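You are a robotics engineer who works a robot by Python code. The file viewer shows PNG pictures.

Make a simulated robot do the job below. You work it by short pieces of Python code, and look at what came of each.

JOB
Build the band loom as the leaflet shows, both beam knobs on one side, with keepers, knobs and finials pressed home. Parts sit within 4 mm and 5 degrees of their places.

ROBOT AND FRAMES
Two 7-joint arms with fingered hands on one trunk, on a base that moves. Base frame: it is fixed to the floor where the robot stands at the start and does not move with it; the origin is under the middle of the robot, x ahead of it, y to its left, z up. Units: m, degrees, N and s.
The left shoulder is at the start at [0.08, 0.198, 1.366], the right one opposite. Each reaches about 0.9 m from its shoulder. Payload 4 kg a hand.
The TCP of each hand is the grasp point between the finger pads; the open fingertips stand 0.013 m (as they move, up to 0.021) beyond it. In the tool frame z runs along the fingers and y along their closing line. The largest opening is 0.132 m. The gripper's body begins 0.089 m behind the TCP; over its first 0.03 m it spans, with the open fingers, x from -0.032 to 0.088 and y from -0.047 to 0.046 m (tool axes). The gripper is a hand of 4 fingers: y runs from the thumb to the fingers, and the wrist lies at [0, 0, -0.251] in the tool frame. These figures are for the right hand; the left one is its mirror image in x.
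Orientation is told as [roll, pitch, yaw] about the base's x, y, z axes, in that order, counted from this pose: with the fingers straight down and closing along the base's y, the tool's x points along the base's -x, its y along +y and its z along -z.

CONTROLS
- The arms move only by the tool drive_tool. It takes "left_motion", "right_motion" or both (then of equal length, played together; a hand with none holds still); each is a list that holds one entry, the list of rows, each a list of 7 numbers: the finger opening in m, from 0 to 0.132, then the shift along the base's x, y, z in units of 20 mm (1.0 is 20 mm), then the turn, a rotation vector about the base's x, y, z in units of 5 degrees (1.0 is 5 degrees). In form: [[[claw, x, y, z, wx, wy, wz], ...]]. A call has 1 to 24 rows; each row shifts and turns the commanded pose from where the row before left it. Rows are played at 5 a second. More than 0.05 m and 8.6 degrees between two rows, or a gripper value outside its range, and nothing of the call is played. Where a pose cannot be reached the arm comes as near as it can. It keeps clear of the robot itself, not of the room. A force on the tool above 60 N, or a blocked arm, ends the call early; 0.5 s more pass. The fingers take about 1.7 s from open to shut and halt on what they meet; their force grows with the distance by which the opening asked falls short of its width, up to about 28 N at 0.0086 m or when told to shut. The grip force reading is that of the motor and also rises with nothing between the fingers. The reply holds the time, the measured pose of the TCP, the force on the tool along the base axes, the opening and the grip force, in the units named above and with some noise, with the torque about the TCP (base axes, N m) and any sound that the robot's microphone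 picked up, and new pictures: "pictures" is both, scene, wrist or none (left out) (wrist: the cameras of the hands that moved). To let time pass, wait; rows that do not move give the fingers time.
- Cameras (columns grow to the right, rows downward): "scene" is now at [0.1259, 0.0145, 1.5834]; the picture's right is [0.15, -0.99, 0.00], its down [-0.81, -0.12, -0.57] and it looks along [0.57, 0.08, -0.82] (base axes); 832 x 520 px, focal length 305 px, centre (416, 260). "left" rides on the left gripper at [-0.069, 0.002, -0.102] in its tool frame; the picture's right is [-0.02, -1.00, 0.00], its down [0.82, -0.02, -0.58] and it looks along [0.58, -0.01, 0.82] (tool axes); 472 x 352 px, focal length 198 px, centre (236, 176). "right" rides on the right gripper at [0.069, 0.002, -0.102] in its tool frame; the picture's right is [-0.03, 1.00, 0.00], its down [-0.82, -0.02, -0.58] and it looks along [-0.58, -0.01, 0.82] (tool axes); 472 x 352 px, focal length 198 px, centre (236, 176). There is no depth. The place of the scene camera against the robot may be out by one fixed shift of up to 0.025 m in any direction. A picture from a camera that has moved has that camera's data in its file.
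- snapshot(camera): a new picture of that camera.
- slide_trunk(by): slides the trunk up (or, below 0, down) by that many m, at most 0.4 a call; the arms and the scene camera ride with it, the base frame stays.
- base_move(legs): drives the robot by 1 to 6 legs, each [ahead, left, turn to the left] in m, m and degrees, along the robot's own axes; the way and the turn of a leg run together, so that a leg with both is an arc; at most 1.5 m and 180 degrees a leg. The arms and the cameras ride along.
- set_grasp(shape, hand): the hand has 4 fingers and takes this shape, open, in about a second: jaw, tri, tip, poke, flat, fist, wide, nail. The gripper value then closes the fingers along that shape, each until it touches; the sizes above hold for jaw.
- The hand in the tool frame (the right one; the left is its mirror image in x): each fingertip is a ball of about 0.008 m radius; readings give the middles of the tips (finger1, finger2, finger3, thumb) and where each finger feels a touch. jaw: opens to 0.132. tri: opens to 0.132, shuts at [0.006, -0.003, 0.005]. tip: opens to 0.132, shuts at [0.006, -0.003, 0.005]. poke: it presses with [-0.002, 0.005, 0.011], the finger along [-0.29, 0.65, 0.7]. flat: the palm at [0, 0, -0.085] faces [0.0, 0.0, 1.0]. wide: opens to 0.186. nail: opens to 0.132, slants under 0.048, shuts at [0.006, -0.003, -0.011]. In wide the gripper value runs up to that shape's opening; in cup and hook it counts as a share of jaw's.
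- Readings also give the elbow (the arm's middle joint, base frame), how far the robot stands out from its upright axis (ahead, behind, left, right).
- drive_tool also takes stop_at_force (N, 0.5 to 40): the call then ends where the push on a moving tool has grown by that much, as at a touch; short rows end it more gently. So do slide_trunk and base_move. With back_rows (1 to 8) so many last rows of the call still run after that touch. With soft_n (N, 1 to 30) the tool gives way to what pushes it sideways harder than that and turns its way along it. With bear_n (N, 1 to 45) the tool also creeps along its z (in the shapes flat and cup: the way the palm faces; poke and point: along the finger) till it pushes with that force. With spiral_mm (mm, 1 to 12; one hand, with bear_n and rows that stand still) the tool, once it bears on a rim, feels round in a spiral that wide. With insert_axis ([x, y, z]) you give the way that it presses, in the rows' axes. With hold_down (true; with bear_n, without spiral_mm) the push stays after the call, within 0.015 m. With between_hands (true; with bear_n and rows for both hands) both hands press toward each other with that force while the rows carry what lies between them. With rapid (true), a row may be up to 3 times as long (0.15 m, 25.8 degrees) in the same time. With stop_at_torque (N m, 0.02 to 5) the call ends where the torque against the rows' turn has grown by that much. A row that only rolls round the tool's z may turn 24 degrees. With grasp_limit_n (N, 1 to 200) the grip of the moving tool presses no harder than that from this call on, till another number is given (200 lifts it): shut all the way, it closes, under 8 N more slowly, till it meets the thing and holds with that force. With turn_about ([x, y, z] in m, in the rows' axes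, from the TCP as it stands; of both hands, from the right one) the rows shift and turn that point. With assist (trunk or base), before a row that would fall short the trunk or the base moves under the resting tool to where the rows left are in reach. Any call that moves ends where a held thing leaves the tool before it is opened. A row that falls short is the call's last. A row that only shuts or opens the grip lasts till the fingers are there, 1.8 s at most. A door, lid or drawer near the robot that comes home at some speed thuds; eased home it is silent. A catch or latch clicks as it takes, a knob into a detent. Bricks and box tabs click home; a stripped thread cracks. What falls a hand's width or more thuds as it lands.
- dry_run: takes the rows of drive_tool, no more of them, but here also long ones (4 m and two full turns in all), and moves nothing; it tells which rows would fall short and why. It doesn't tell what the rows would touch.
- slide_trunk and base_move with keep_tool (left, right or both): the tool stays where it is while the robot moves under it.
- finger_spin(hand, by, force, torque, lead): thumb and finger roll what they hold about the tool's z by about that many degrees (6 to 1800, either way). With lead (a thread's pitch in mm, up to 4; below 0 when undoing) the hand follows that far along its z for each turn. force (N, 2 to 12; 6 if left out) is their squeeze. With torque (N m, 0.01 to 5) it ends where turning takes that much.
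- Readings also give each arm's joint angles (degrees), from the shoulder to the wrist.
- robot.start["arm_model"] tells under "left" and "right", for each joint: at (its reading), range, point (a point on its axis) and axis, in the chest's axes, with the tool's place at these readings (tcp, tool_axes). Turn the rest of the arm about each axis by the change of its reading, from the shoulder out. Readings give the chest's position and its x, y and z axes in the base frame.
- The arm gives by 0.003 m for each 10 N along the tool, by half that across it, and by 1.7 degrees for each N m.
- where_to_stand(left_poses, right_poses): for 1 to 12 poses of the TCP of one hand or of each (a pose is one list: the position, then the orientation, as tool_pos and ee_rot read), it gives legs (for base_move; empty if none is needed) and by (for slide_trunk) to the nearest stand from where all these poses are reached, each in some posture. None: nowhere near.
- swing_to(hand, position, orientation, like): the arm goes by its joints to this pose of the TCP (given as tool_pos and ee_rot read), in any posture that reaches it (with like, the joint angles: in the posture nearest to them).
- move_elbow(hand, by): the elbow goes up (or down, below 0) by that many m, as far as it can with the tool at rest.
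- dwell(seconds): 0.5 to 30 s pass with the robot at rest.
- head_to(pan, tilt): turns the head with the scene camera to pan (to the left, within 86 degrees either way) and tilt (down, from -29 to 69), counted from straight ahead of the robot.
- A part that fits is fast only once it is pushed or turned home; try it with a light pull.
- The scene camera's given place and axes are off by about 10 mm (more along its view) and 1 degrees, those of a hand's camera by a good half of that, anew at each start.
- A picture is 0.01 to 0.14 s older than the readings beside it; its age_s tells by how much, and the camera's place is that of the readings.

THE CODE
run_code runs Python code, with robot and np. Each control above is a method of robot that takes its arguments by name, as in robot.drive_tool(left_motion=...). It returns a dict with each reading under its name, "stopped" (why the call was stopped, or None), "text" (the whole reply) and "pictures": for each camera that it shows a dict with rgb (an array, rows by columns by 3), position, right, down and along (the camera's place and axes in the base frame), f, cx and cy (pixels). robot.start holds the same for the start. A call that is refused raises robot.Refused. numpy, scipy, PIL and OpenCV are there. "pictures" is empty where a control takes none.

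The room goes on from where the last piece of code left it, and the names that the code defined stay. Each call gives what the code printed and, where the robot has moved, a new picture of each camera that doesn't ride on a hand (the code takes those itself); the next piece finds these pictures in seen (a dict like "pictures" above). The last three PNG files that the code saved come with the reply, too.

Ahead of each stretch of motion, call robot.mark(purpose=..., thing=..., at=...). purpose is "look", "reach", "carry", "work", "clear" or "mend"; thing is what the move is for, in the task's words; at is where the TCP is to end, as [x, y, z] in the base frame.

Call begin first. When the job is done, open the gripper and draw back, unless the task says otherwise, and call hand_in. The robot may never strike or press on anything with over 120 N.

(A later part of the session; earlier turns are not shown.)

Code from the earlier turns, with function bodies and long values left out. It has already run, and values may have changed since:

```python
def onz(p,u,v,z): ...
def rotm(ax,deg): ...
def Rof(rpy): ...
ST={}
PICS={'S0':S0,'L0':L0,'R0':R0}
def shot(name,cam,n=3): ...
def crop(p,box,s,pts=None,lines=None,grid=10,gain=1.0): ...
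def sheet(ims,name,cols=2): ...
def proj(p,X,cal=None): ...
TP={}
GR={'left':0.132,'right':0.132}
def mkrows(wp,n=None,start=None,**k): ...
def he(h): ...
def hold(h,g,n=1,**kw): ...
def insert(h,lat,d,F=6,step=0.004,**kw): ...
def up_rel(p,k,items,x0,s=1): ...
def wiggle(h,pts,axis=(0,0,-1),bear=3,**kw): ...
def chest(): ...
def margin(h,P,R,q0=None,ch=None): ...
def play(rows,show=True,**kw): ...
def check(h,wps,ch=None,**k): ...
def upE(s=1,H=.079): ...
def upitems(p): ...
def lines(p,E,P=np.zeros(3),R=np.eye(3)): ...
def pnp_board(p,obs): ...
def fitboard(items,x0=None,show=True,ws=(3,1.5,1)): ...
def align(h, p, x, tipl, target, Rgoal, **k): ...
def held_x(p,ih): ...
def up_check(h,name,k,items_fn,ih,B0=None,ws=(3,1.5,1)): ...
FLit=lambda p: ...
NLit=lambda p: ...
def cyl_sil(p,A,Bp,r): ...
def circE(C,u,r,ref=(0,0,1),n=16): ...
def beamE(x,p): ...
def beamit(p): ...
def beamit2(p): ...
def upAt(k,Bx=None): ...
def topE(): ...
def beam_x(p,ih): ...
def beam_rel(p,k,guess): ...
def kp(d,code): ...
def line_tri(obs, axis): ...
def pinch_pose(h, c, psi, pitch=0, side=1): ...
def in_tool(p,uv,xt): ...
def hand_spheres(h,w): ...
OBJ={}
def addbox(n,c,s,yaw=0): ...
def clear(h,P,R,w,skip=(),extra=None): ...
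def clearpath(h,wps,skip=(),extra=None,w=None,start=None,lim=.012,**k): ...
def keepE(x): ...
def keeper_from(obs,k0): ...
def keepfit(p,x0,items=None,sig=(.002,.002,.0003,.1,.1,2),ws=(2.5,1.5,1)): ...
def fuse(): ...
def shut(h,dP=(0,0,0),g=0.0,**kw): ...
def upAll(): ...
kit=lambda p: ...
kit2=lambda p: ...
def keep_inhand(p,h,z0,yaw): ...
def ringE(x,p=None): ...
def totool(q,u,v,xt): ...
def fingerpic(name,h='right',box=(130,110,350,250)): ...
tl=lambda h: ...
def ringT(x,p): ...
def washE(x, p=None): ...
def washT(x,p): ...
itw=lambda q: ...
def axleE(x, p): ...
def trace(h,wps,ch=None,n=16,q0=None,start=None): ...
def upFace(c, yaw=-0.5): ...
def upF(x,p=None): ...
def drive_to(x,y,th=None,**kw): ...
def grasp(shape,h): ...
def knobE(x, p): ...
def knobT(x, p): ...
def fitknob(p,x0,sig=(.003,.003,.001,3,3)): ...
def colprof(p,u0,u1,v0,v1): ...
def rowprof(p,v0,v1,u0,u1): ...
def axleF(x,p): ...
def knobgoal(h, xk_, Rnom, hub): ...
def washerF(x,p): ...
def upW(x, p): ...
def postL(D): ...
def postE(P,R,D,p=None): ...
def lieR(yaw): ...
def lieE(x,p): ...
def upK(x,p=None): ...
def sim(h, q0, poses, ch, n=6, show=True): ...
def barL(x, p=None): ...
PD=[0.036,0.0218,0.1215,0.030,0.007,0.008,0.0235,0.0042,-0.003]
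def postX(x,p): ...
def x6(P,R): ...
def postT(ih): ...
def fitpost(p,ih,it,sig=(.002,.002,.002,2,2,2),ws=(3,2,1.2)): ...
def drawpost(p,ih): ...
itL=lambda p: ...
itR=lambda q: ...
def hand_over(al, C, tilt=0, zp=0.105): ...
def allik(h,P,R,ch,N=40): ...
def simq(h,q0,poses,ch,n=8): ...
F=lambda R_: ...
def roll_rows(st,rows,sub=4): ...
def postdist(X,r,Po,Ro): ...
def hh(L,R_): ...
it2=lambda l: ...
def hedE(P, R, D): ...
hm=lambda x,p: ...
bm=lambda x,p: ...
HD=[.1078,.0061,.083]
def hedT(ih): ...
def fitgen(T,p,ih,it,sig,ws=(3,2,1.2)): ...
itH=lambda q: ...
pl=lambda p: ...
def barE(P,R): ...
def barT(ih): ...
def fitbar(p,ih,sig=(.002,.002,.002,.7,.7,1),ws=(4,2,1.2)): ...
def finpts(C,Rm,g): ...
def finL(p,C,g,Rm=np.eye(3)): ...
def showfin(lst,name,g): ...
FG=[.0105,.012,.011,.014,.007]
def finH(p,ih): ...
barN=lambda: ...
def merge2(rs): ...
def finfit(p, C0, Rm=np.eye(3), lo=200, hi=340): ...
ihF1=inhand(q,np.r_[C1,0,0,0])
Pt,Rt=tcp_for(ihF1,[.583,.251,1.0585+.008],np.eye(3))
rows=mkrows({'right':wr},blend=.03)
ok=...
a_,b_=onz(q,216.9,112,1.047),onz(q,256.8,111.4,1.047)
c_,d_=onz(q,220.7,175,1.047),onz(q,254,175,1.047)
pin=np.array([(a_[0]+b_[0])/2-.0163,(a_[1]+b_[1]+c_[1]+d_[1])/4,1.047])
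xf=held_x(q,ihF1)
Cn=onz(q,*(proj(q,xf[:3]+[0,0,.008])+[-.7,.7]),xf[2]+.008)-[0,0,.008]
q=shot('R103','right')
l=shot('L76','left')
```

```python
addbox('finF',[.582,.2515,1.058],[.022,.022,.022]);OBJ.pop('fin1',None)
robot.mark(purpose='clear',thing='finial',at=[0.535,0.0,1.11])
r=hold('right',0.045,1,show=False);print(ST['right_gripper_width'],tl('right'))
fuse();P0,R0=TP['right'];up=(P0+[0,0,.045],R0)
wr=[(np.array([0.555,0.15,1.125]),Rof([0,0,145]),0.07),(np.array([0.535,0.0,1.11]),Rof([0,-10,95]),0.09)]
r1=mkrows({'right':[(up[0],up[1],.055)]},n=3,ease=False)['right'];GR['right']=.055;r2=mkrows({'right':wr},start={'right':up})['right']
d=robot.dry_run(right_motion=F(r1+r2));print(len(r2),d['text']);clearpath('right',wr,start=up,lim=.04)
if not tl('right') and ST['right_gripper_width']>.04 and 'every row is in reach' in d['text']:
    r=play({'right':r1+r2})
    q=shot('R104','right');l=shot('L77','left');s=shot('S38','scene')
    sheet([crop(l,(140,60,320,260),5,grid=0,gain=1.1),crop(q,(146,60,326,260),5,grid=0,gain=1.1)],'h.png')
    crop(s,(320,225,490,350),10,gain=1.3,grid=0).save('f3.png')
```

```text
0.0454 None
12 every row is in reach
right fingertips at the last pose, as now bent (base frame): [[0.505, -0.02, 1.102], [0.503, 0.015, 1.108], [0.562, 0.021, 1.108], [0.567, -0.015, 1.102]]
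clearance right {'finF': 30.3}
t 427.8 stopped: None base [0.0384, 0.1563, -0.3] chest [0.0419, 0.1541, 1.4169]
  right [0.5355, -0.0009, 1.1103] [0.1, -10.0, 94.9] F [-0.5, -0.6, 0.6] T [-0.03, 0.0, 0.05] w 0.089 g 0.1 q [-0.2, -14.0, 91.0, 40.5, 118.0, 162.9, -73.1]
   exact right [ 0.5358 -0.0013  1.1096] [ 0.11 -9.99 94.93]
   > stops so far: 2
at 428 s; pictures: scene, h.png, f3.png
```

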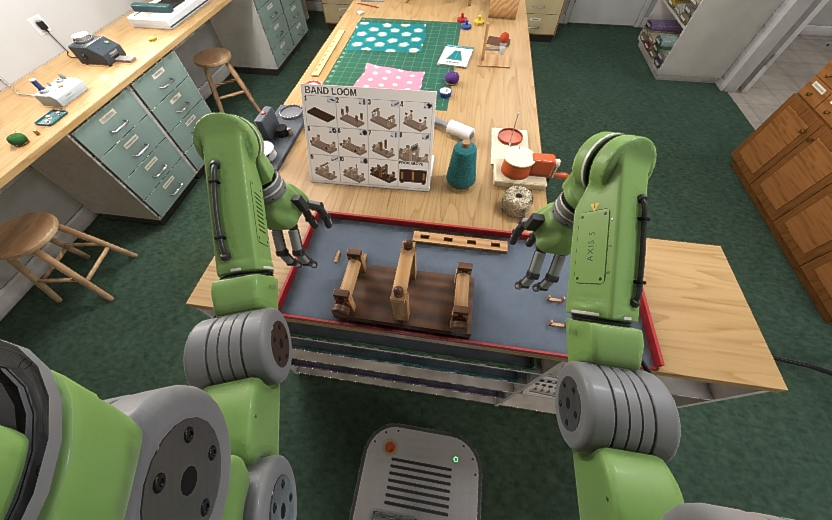

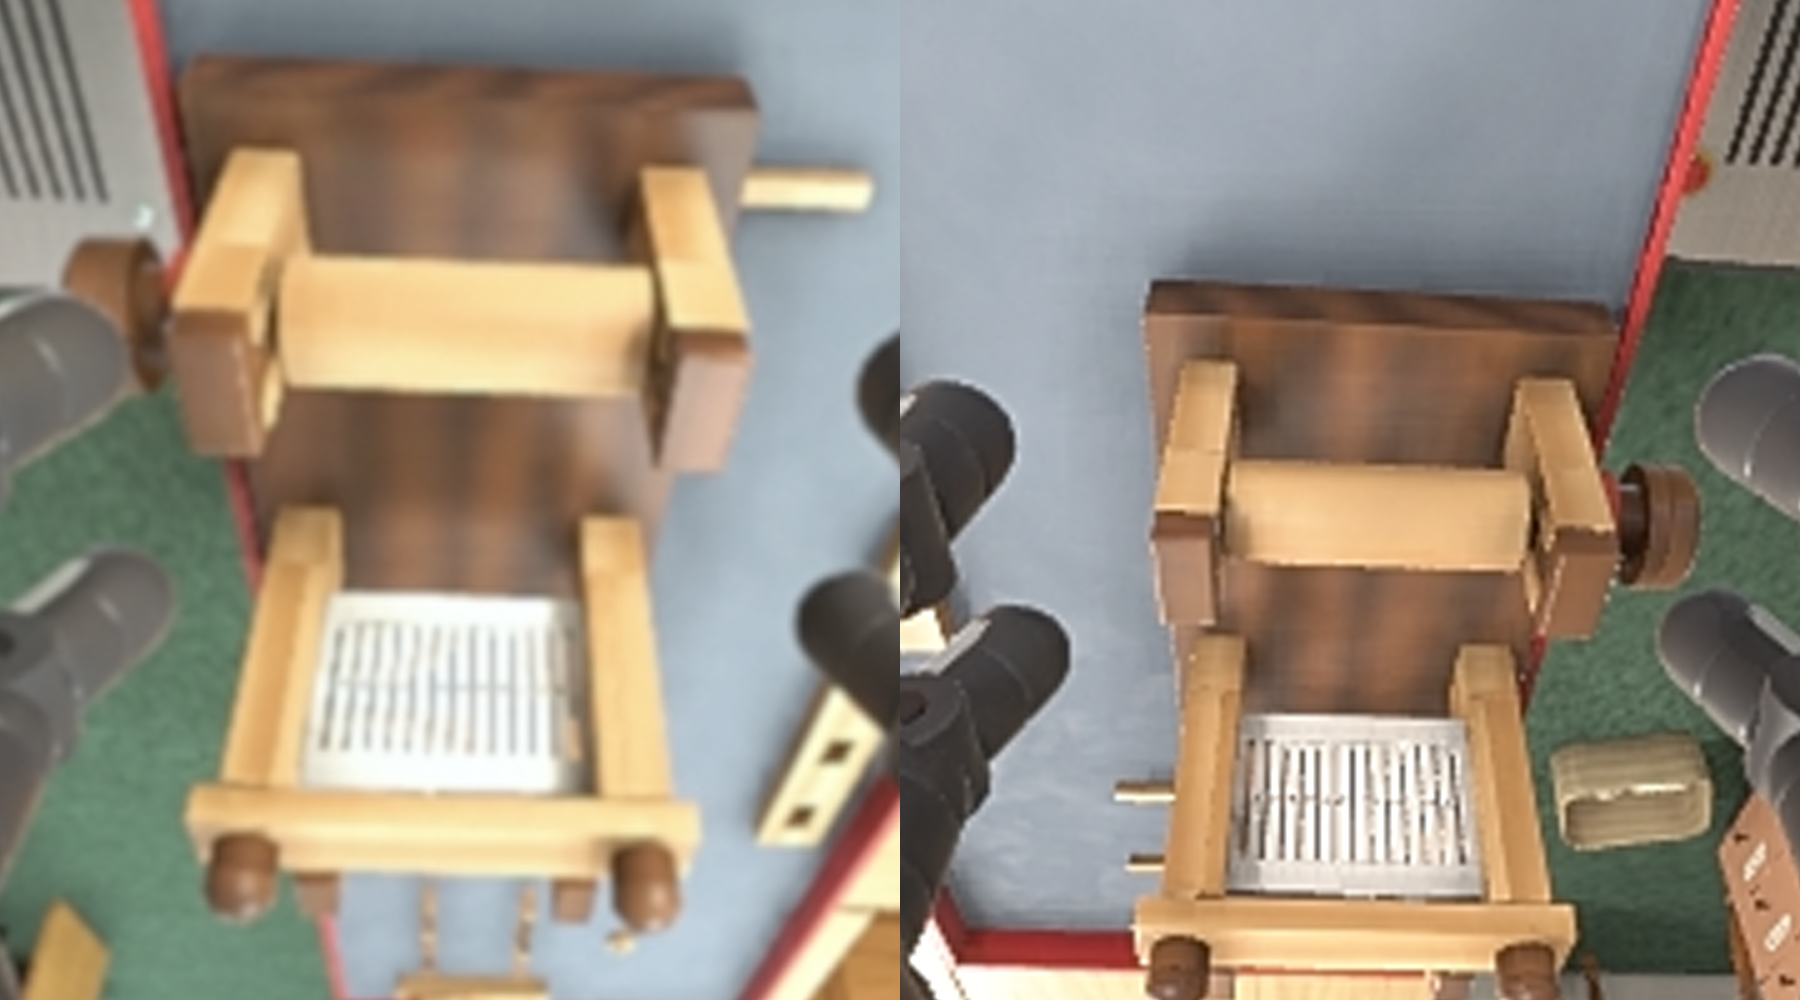

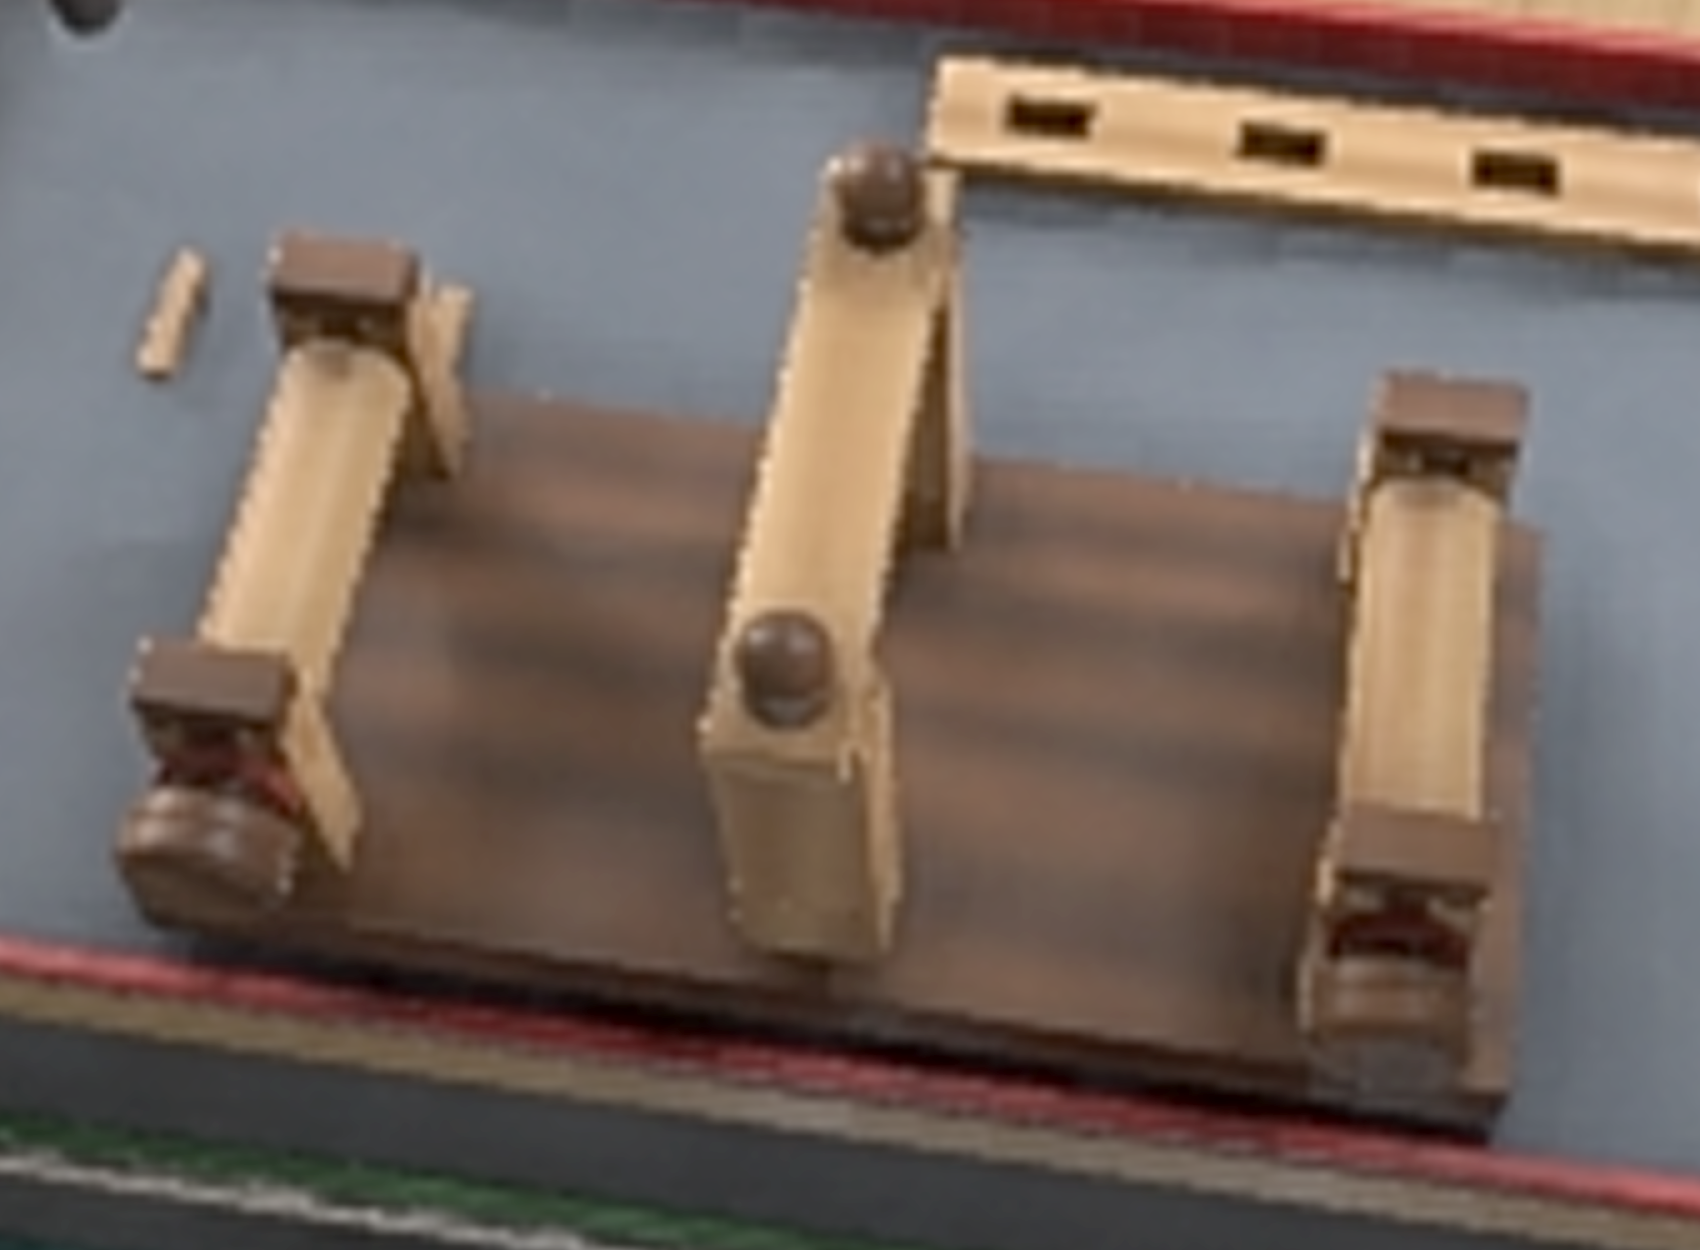

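```python
q=PICS['R104'];l=PICS['L77']
def model(p,c):
    c=np.array(c);E=[]
    E+=postE(np.r_[c+[.058,0],.9135],rotm([0,0,1],180),PD)[:15]+postE(np.r_[c-[.058,0],.9135],np.eye(3),PD)[:15]
    E+=hedE(np.r_[c,.9435+.083],np.eye(3),HD)+barE(np.r_[c,1.047],rotm([0,0,1],-90))[:4]+barE(np.r_[c,1.047],rotm([0,0,1],-90))[-4:]
    return lines(p,E)+finL(p,np.r_[c+[.062,0],1.047],FG)+finL(p,np.r_[c-[.062,0],1.047],FG)
sheet([crop(l,(170,150,290,255),8,grid=0,lines=model(l,[.5215,.2525])),crop(q,(180,175,300,280),8,grid=0,lines=model(q,[.521,.251]))],'g1.png',2)
sheet([crop(l,(170,150,290,255),8,gain=.8),crop(q,(180,175,300,280),8)],'g2.png',2)
s0=PICS['S0'];s=PICS['S38']
sheet([crop(s0,(100,0,832,420),1.3,grid=0),crop(s,(100,0,832,420),1.3,grid=0),crop(PICS['L54'],(50,0,200,105),6,grid=0),crop(PICS['L58'],(60,0,255,145),4.4,grid=0)],'g3.png',2)
```

```text
at 428 s; pictures: g1.png, g2.png, g3.png
```

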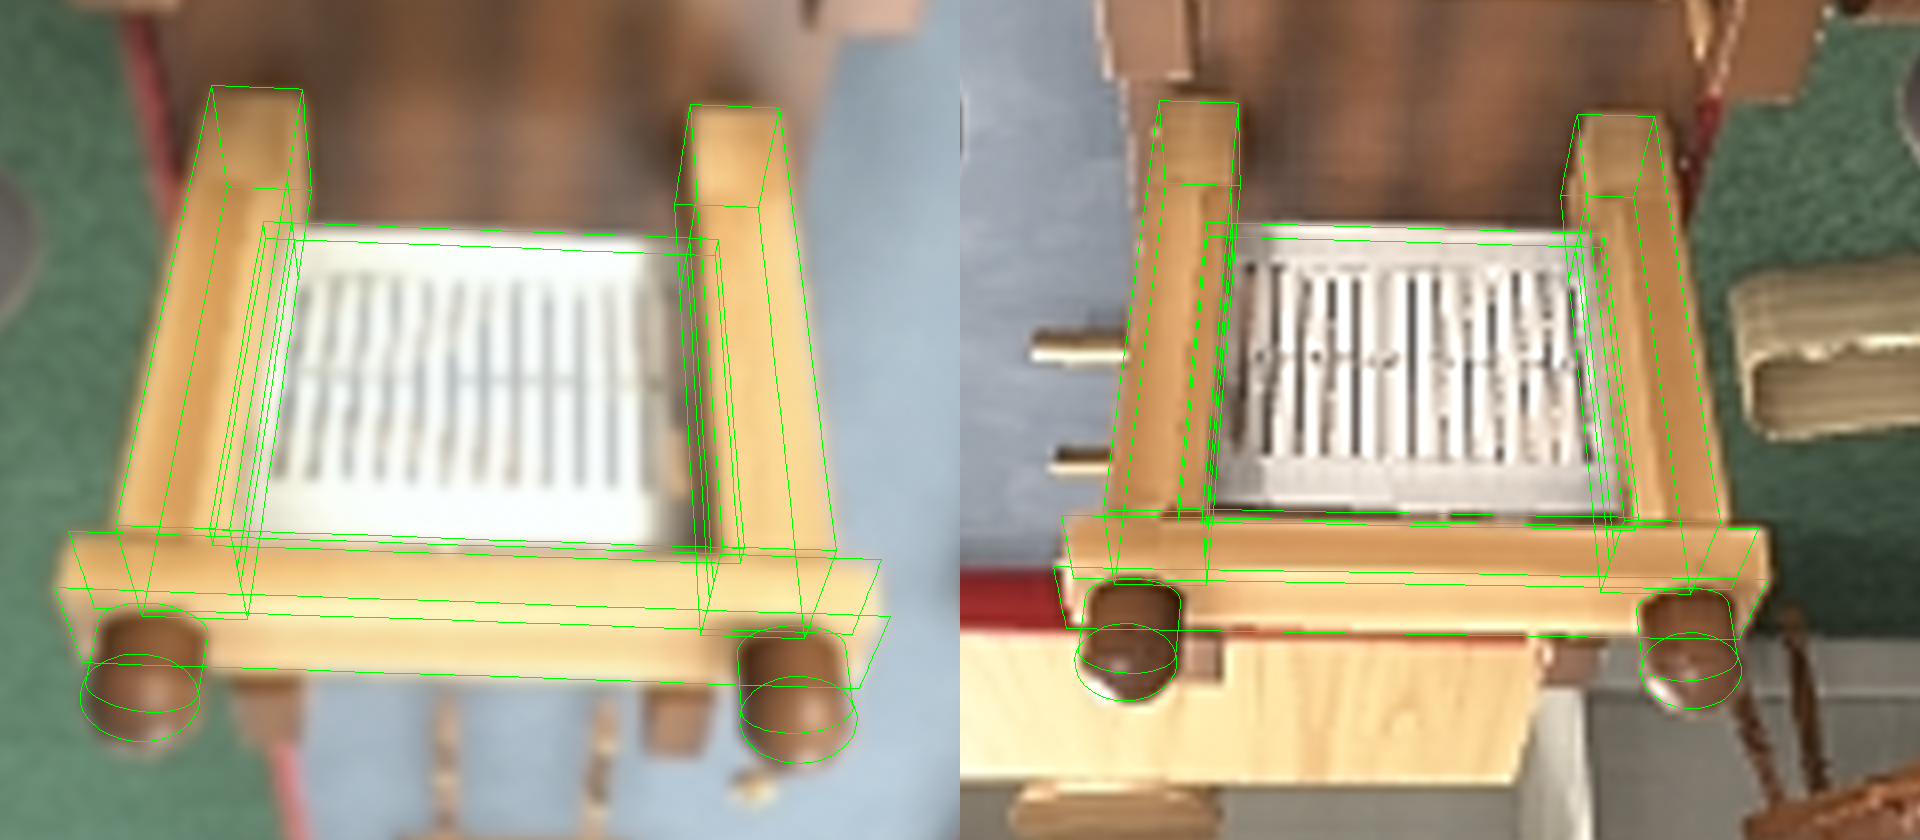

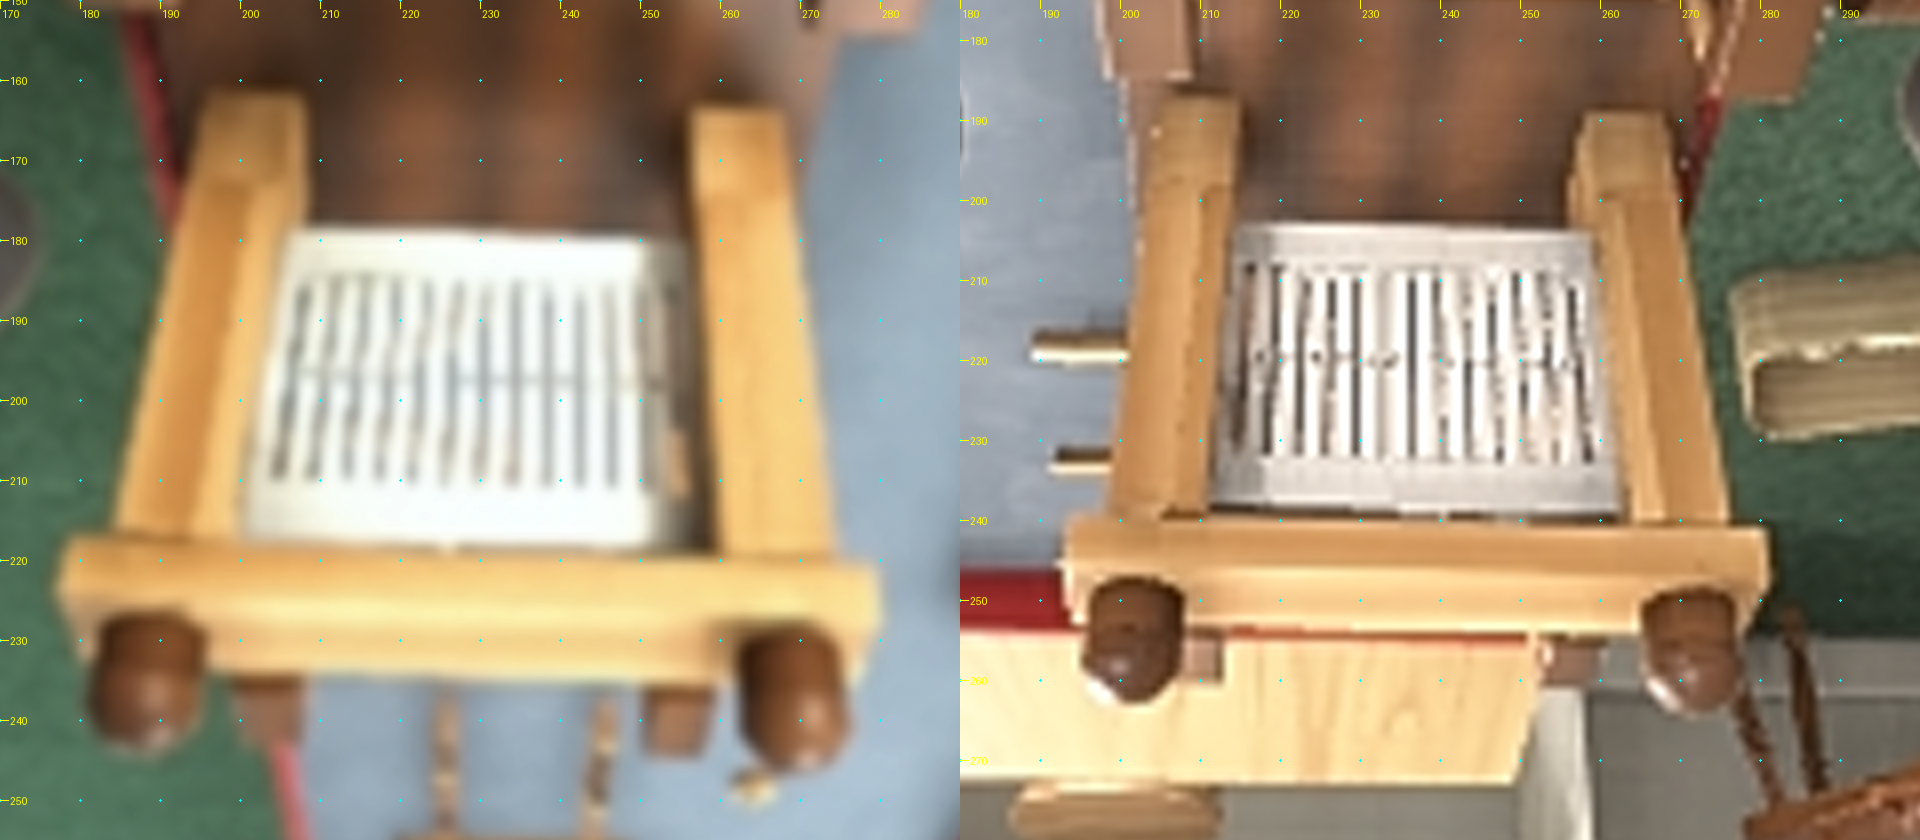

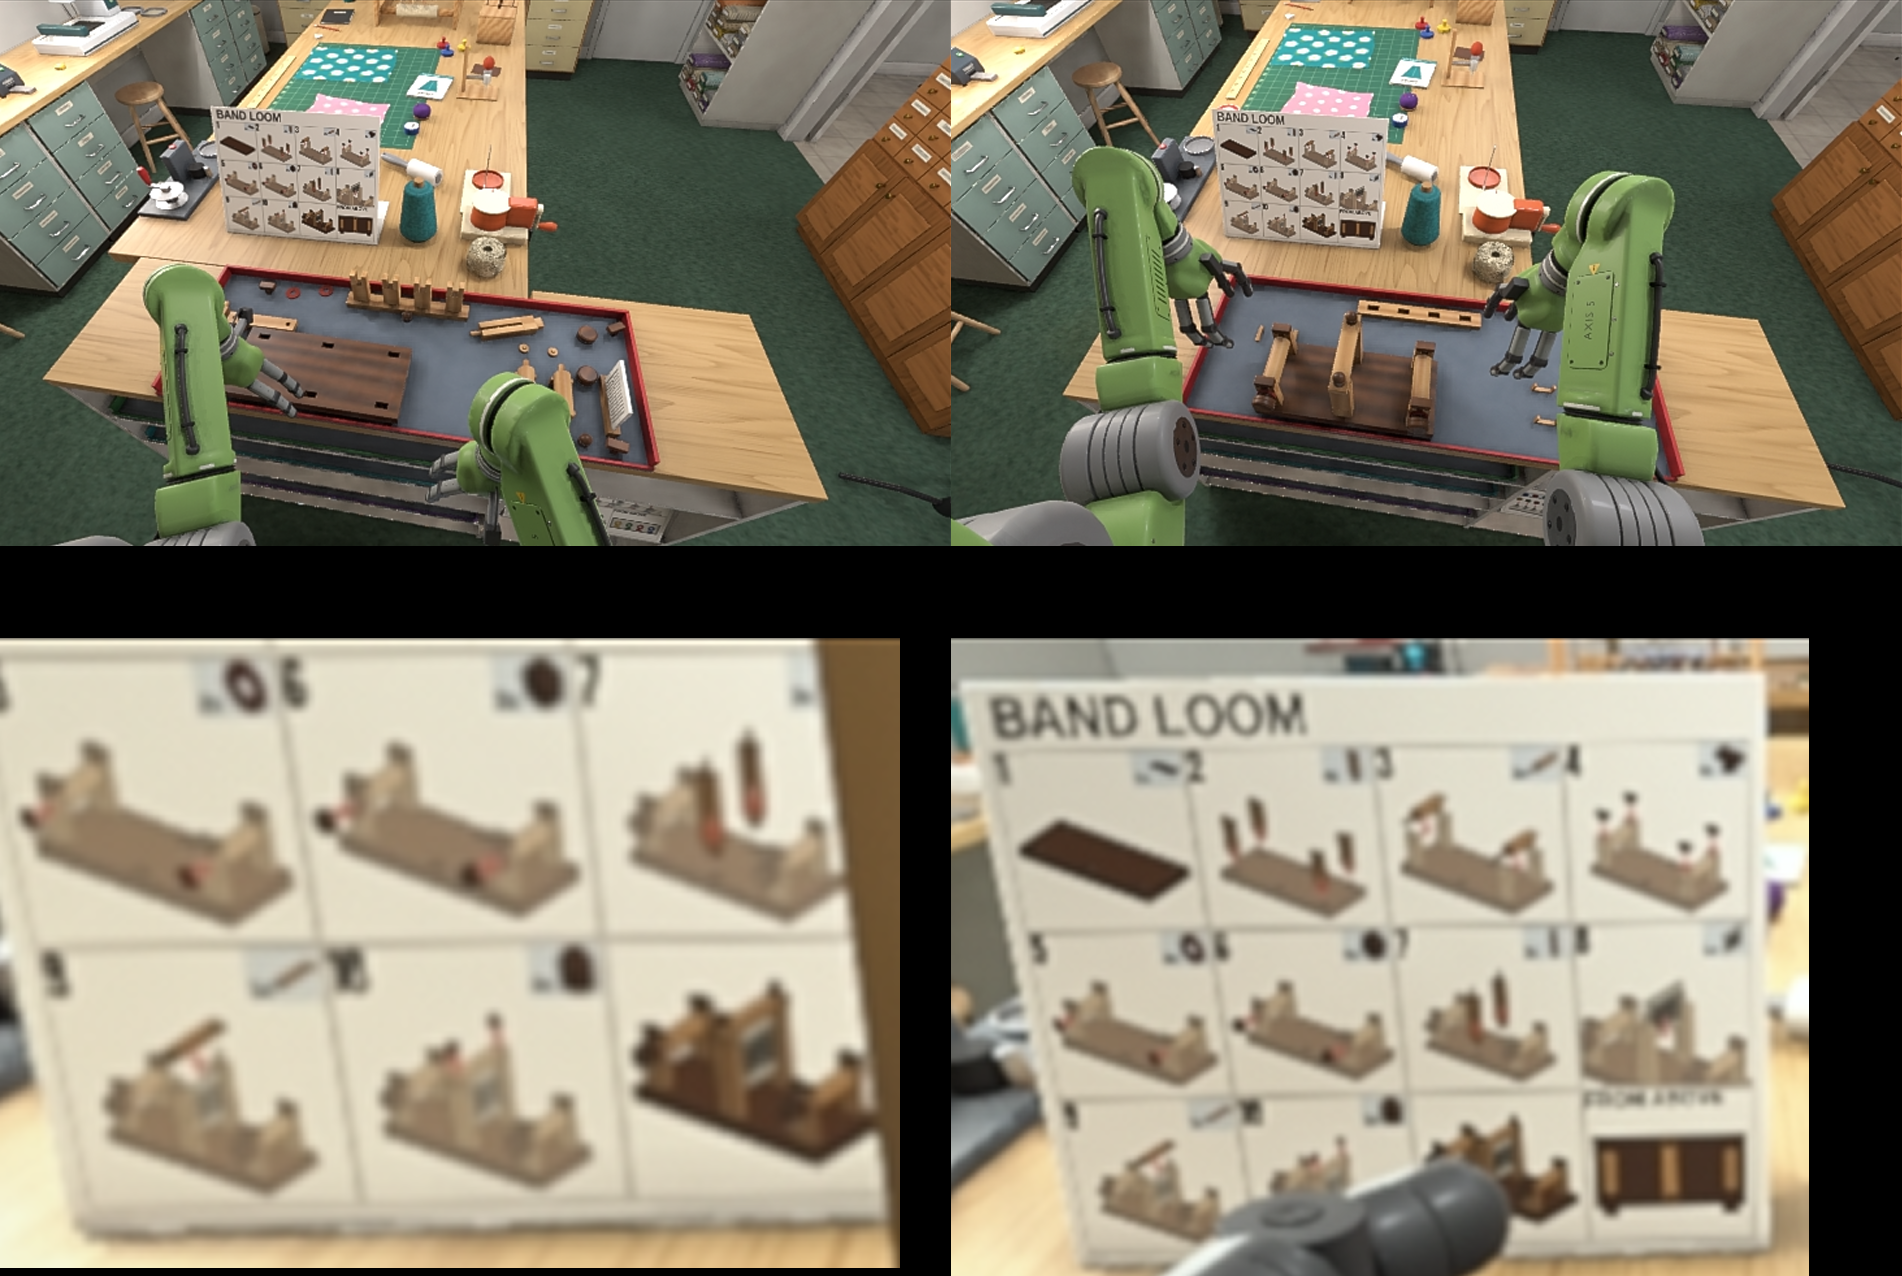

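Request:
hand_in()

```text
Handed in.
```

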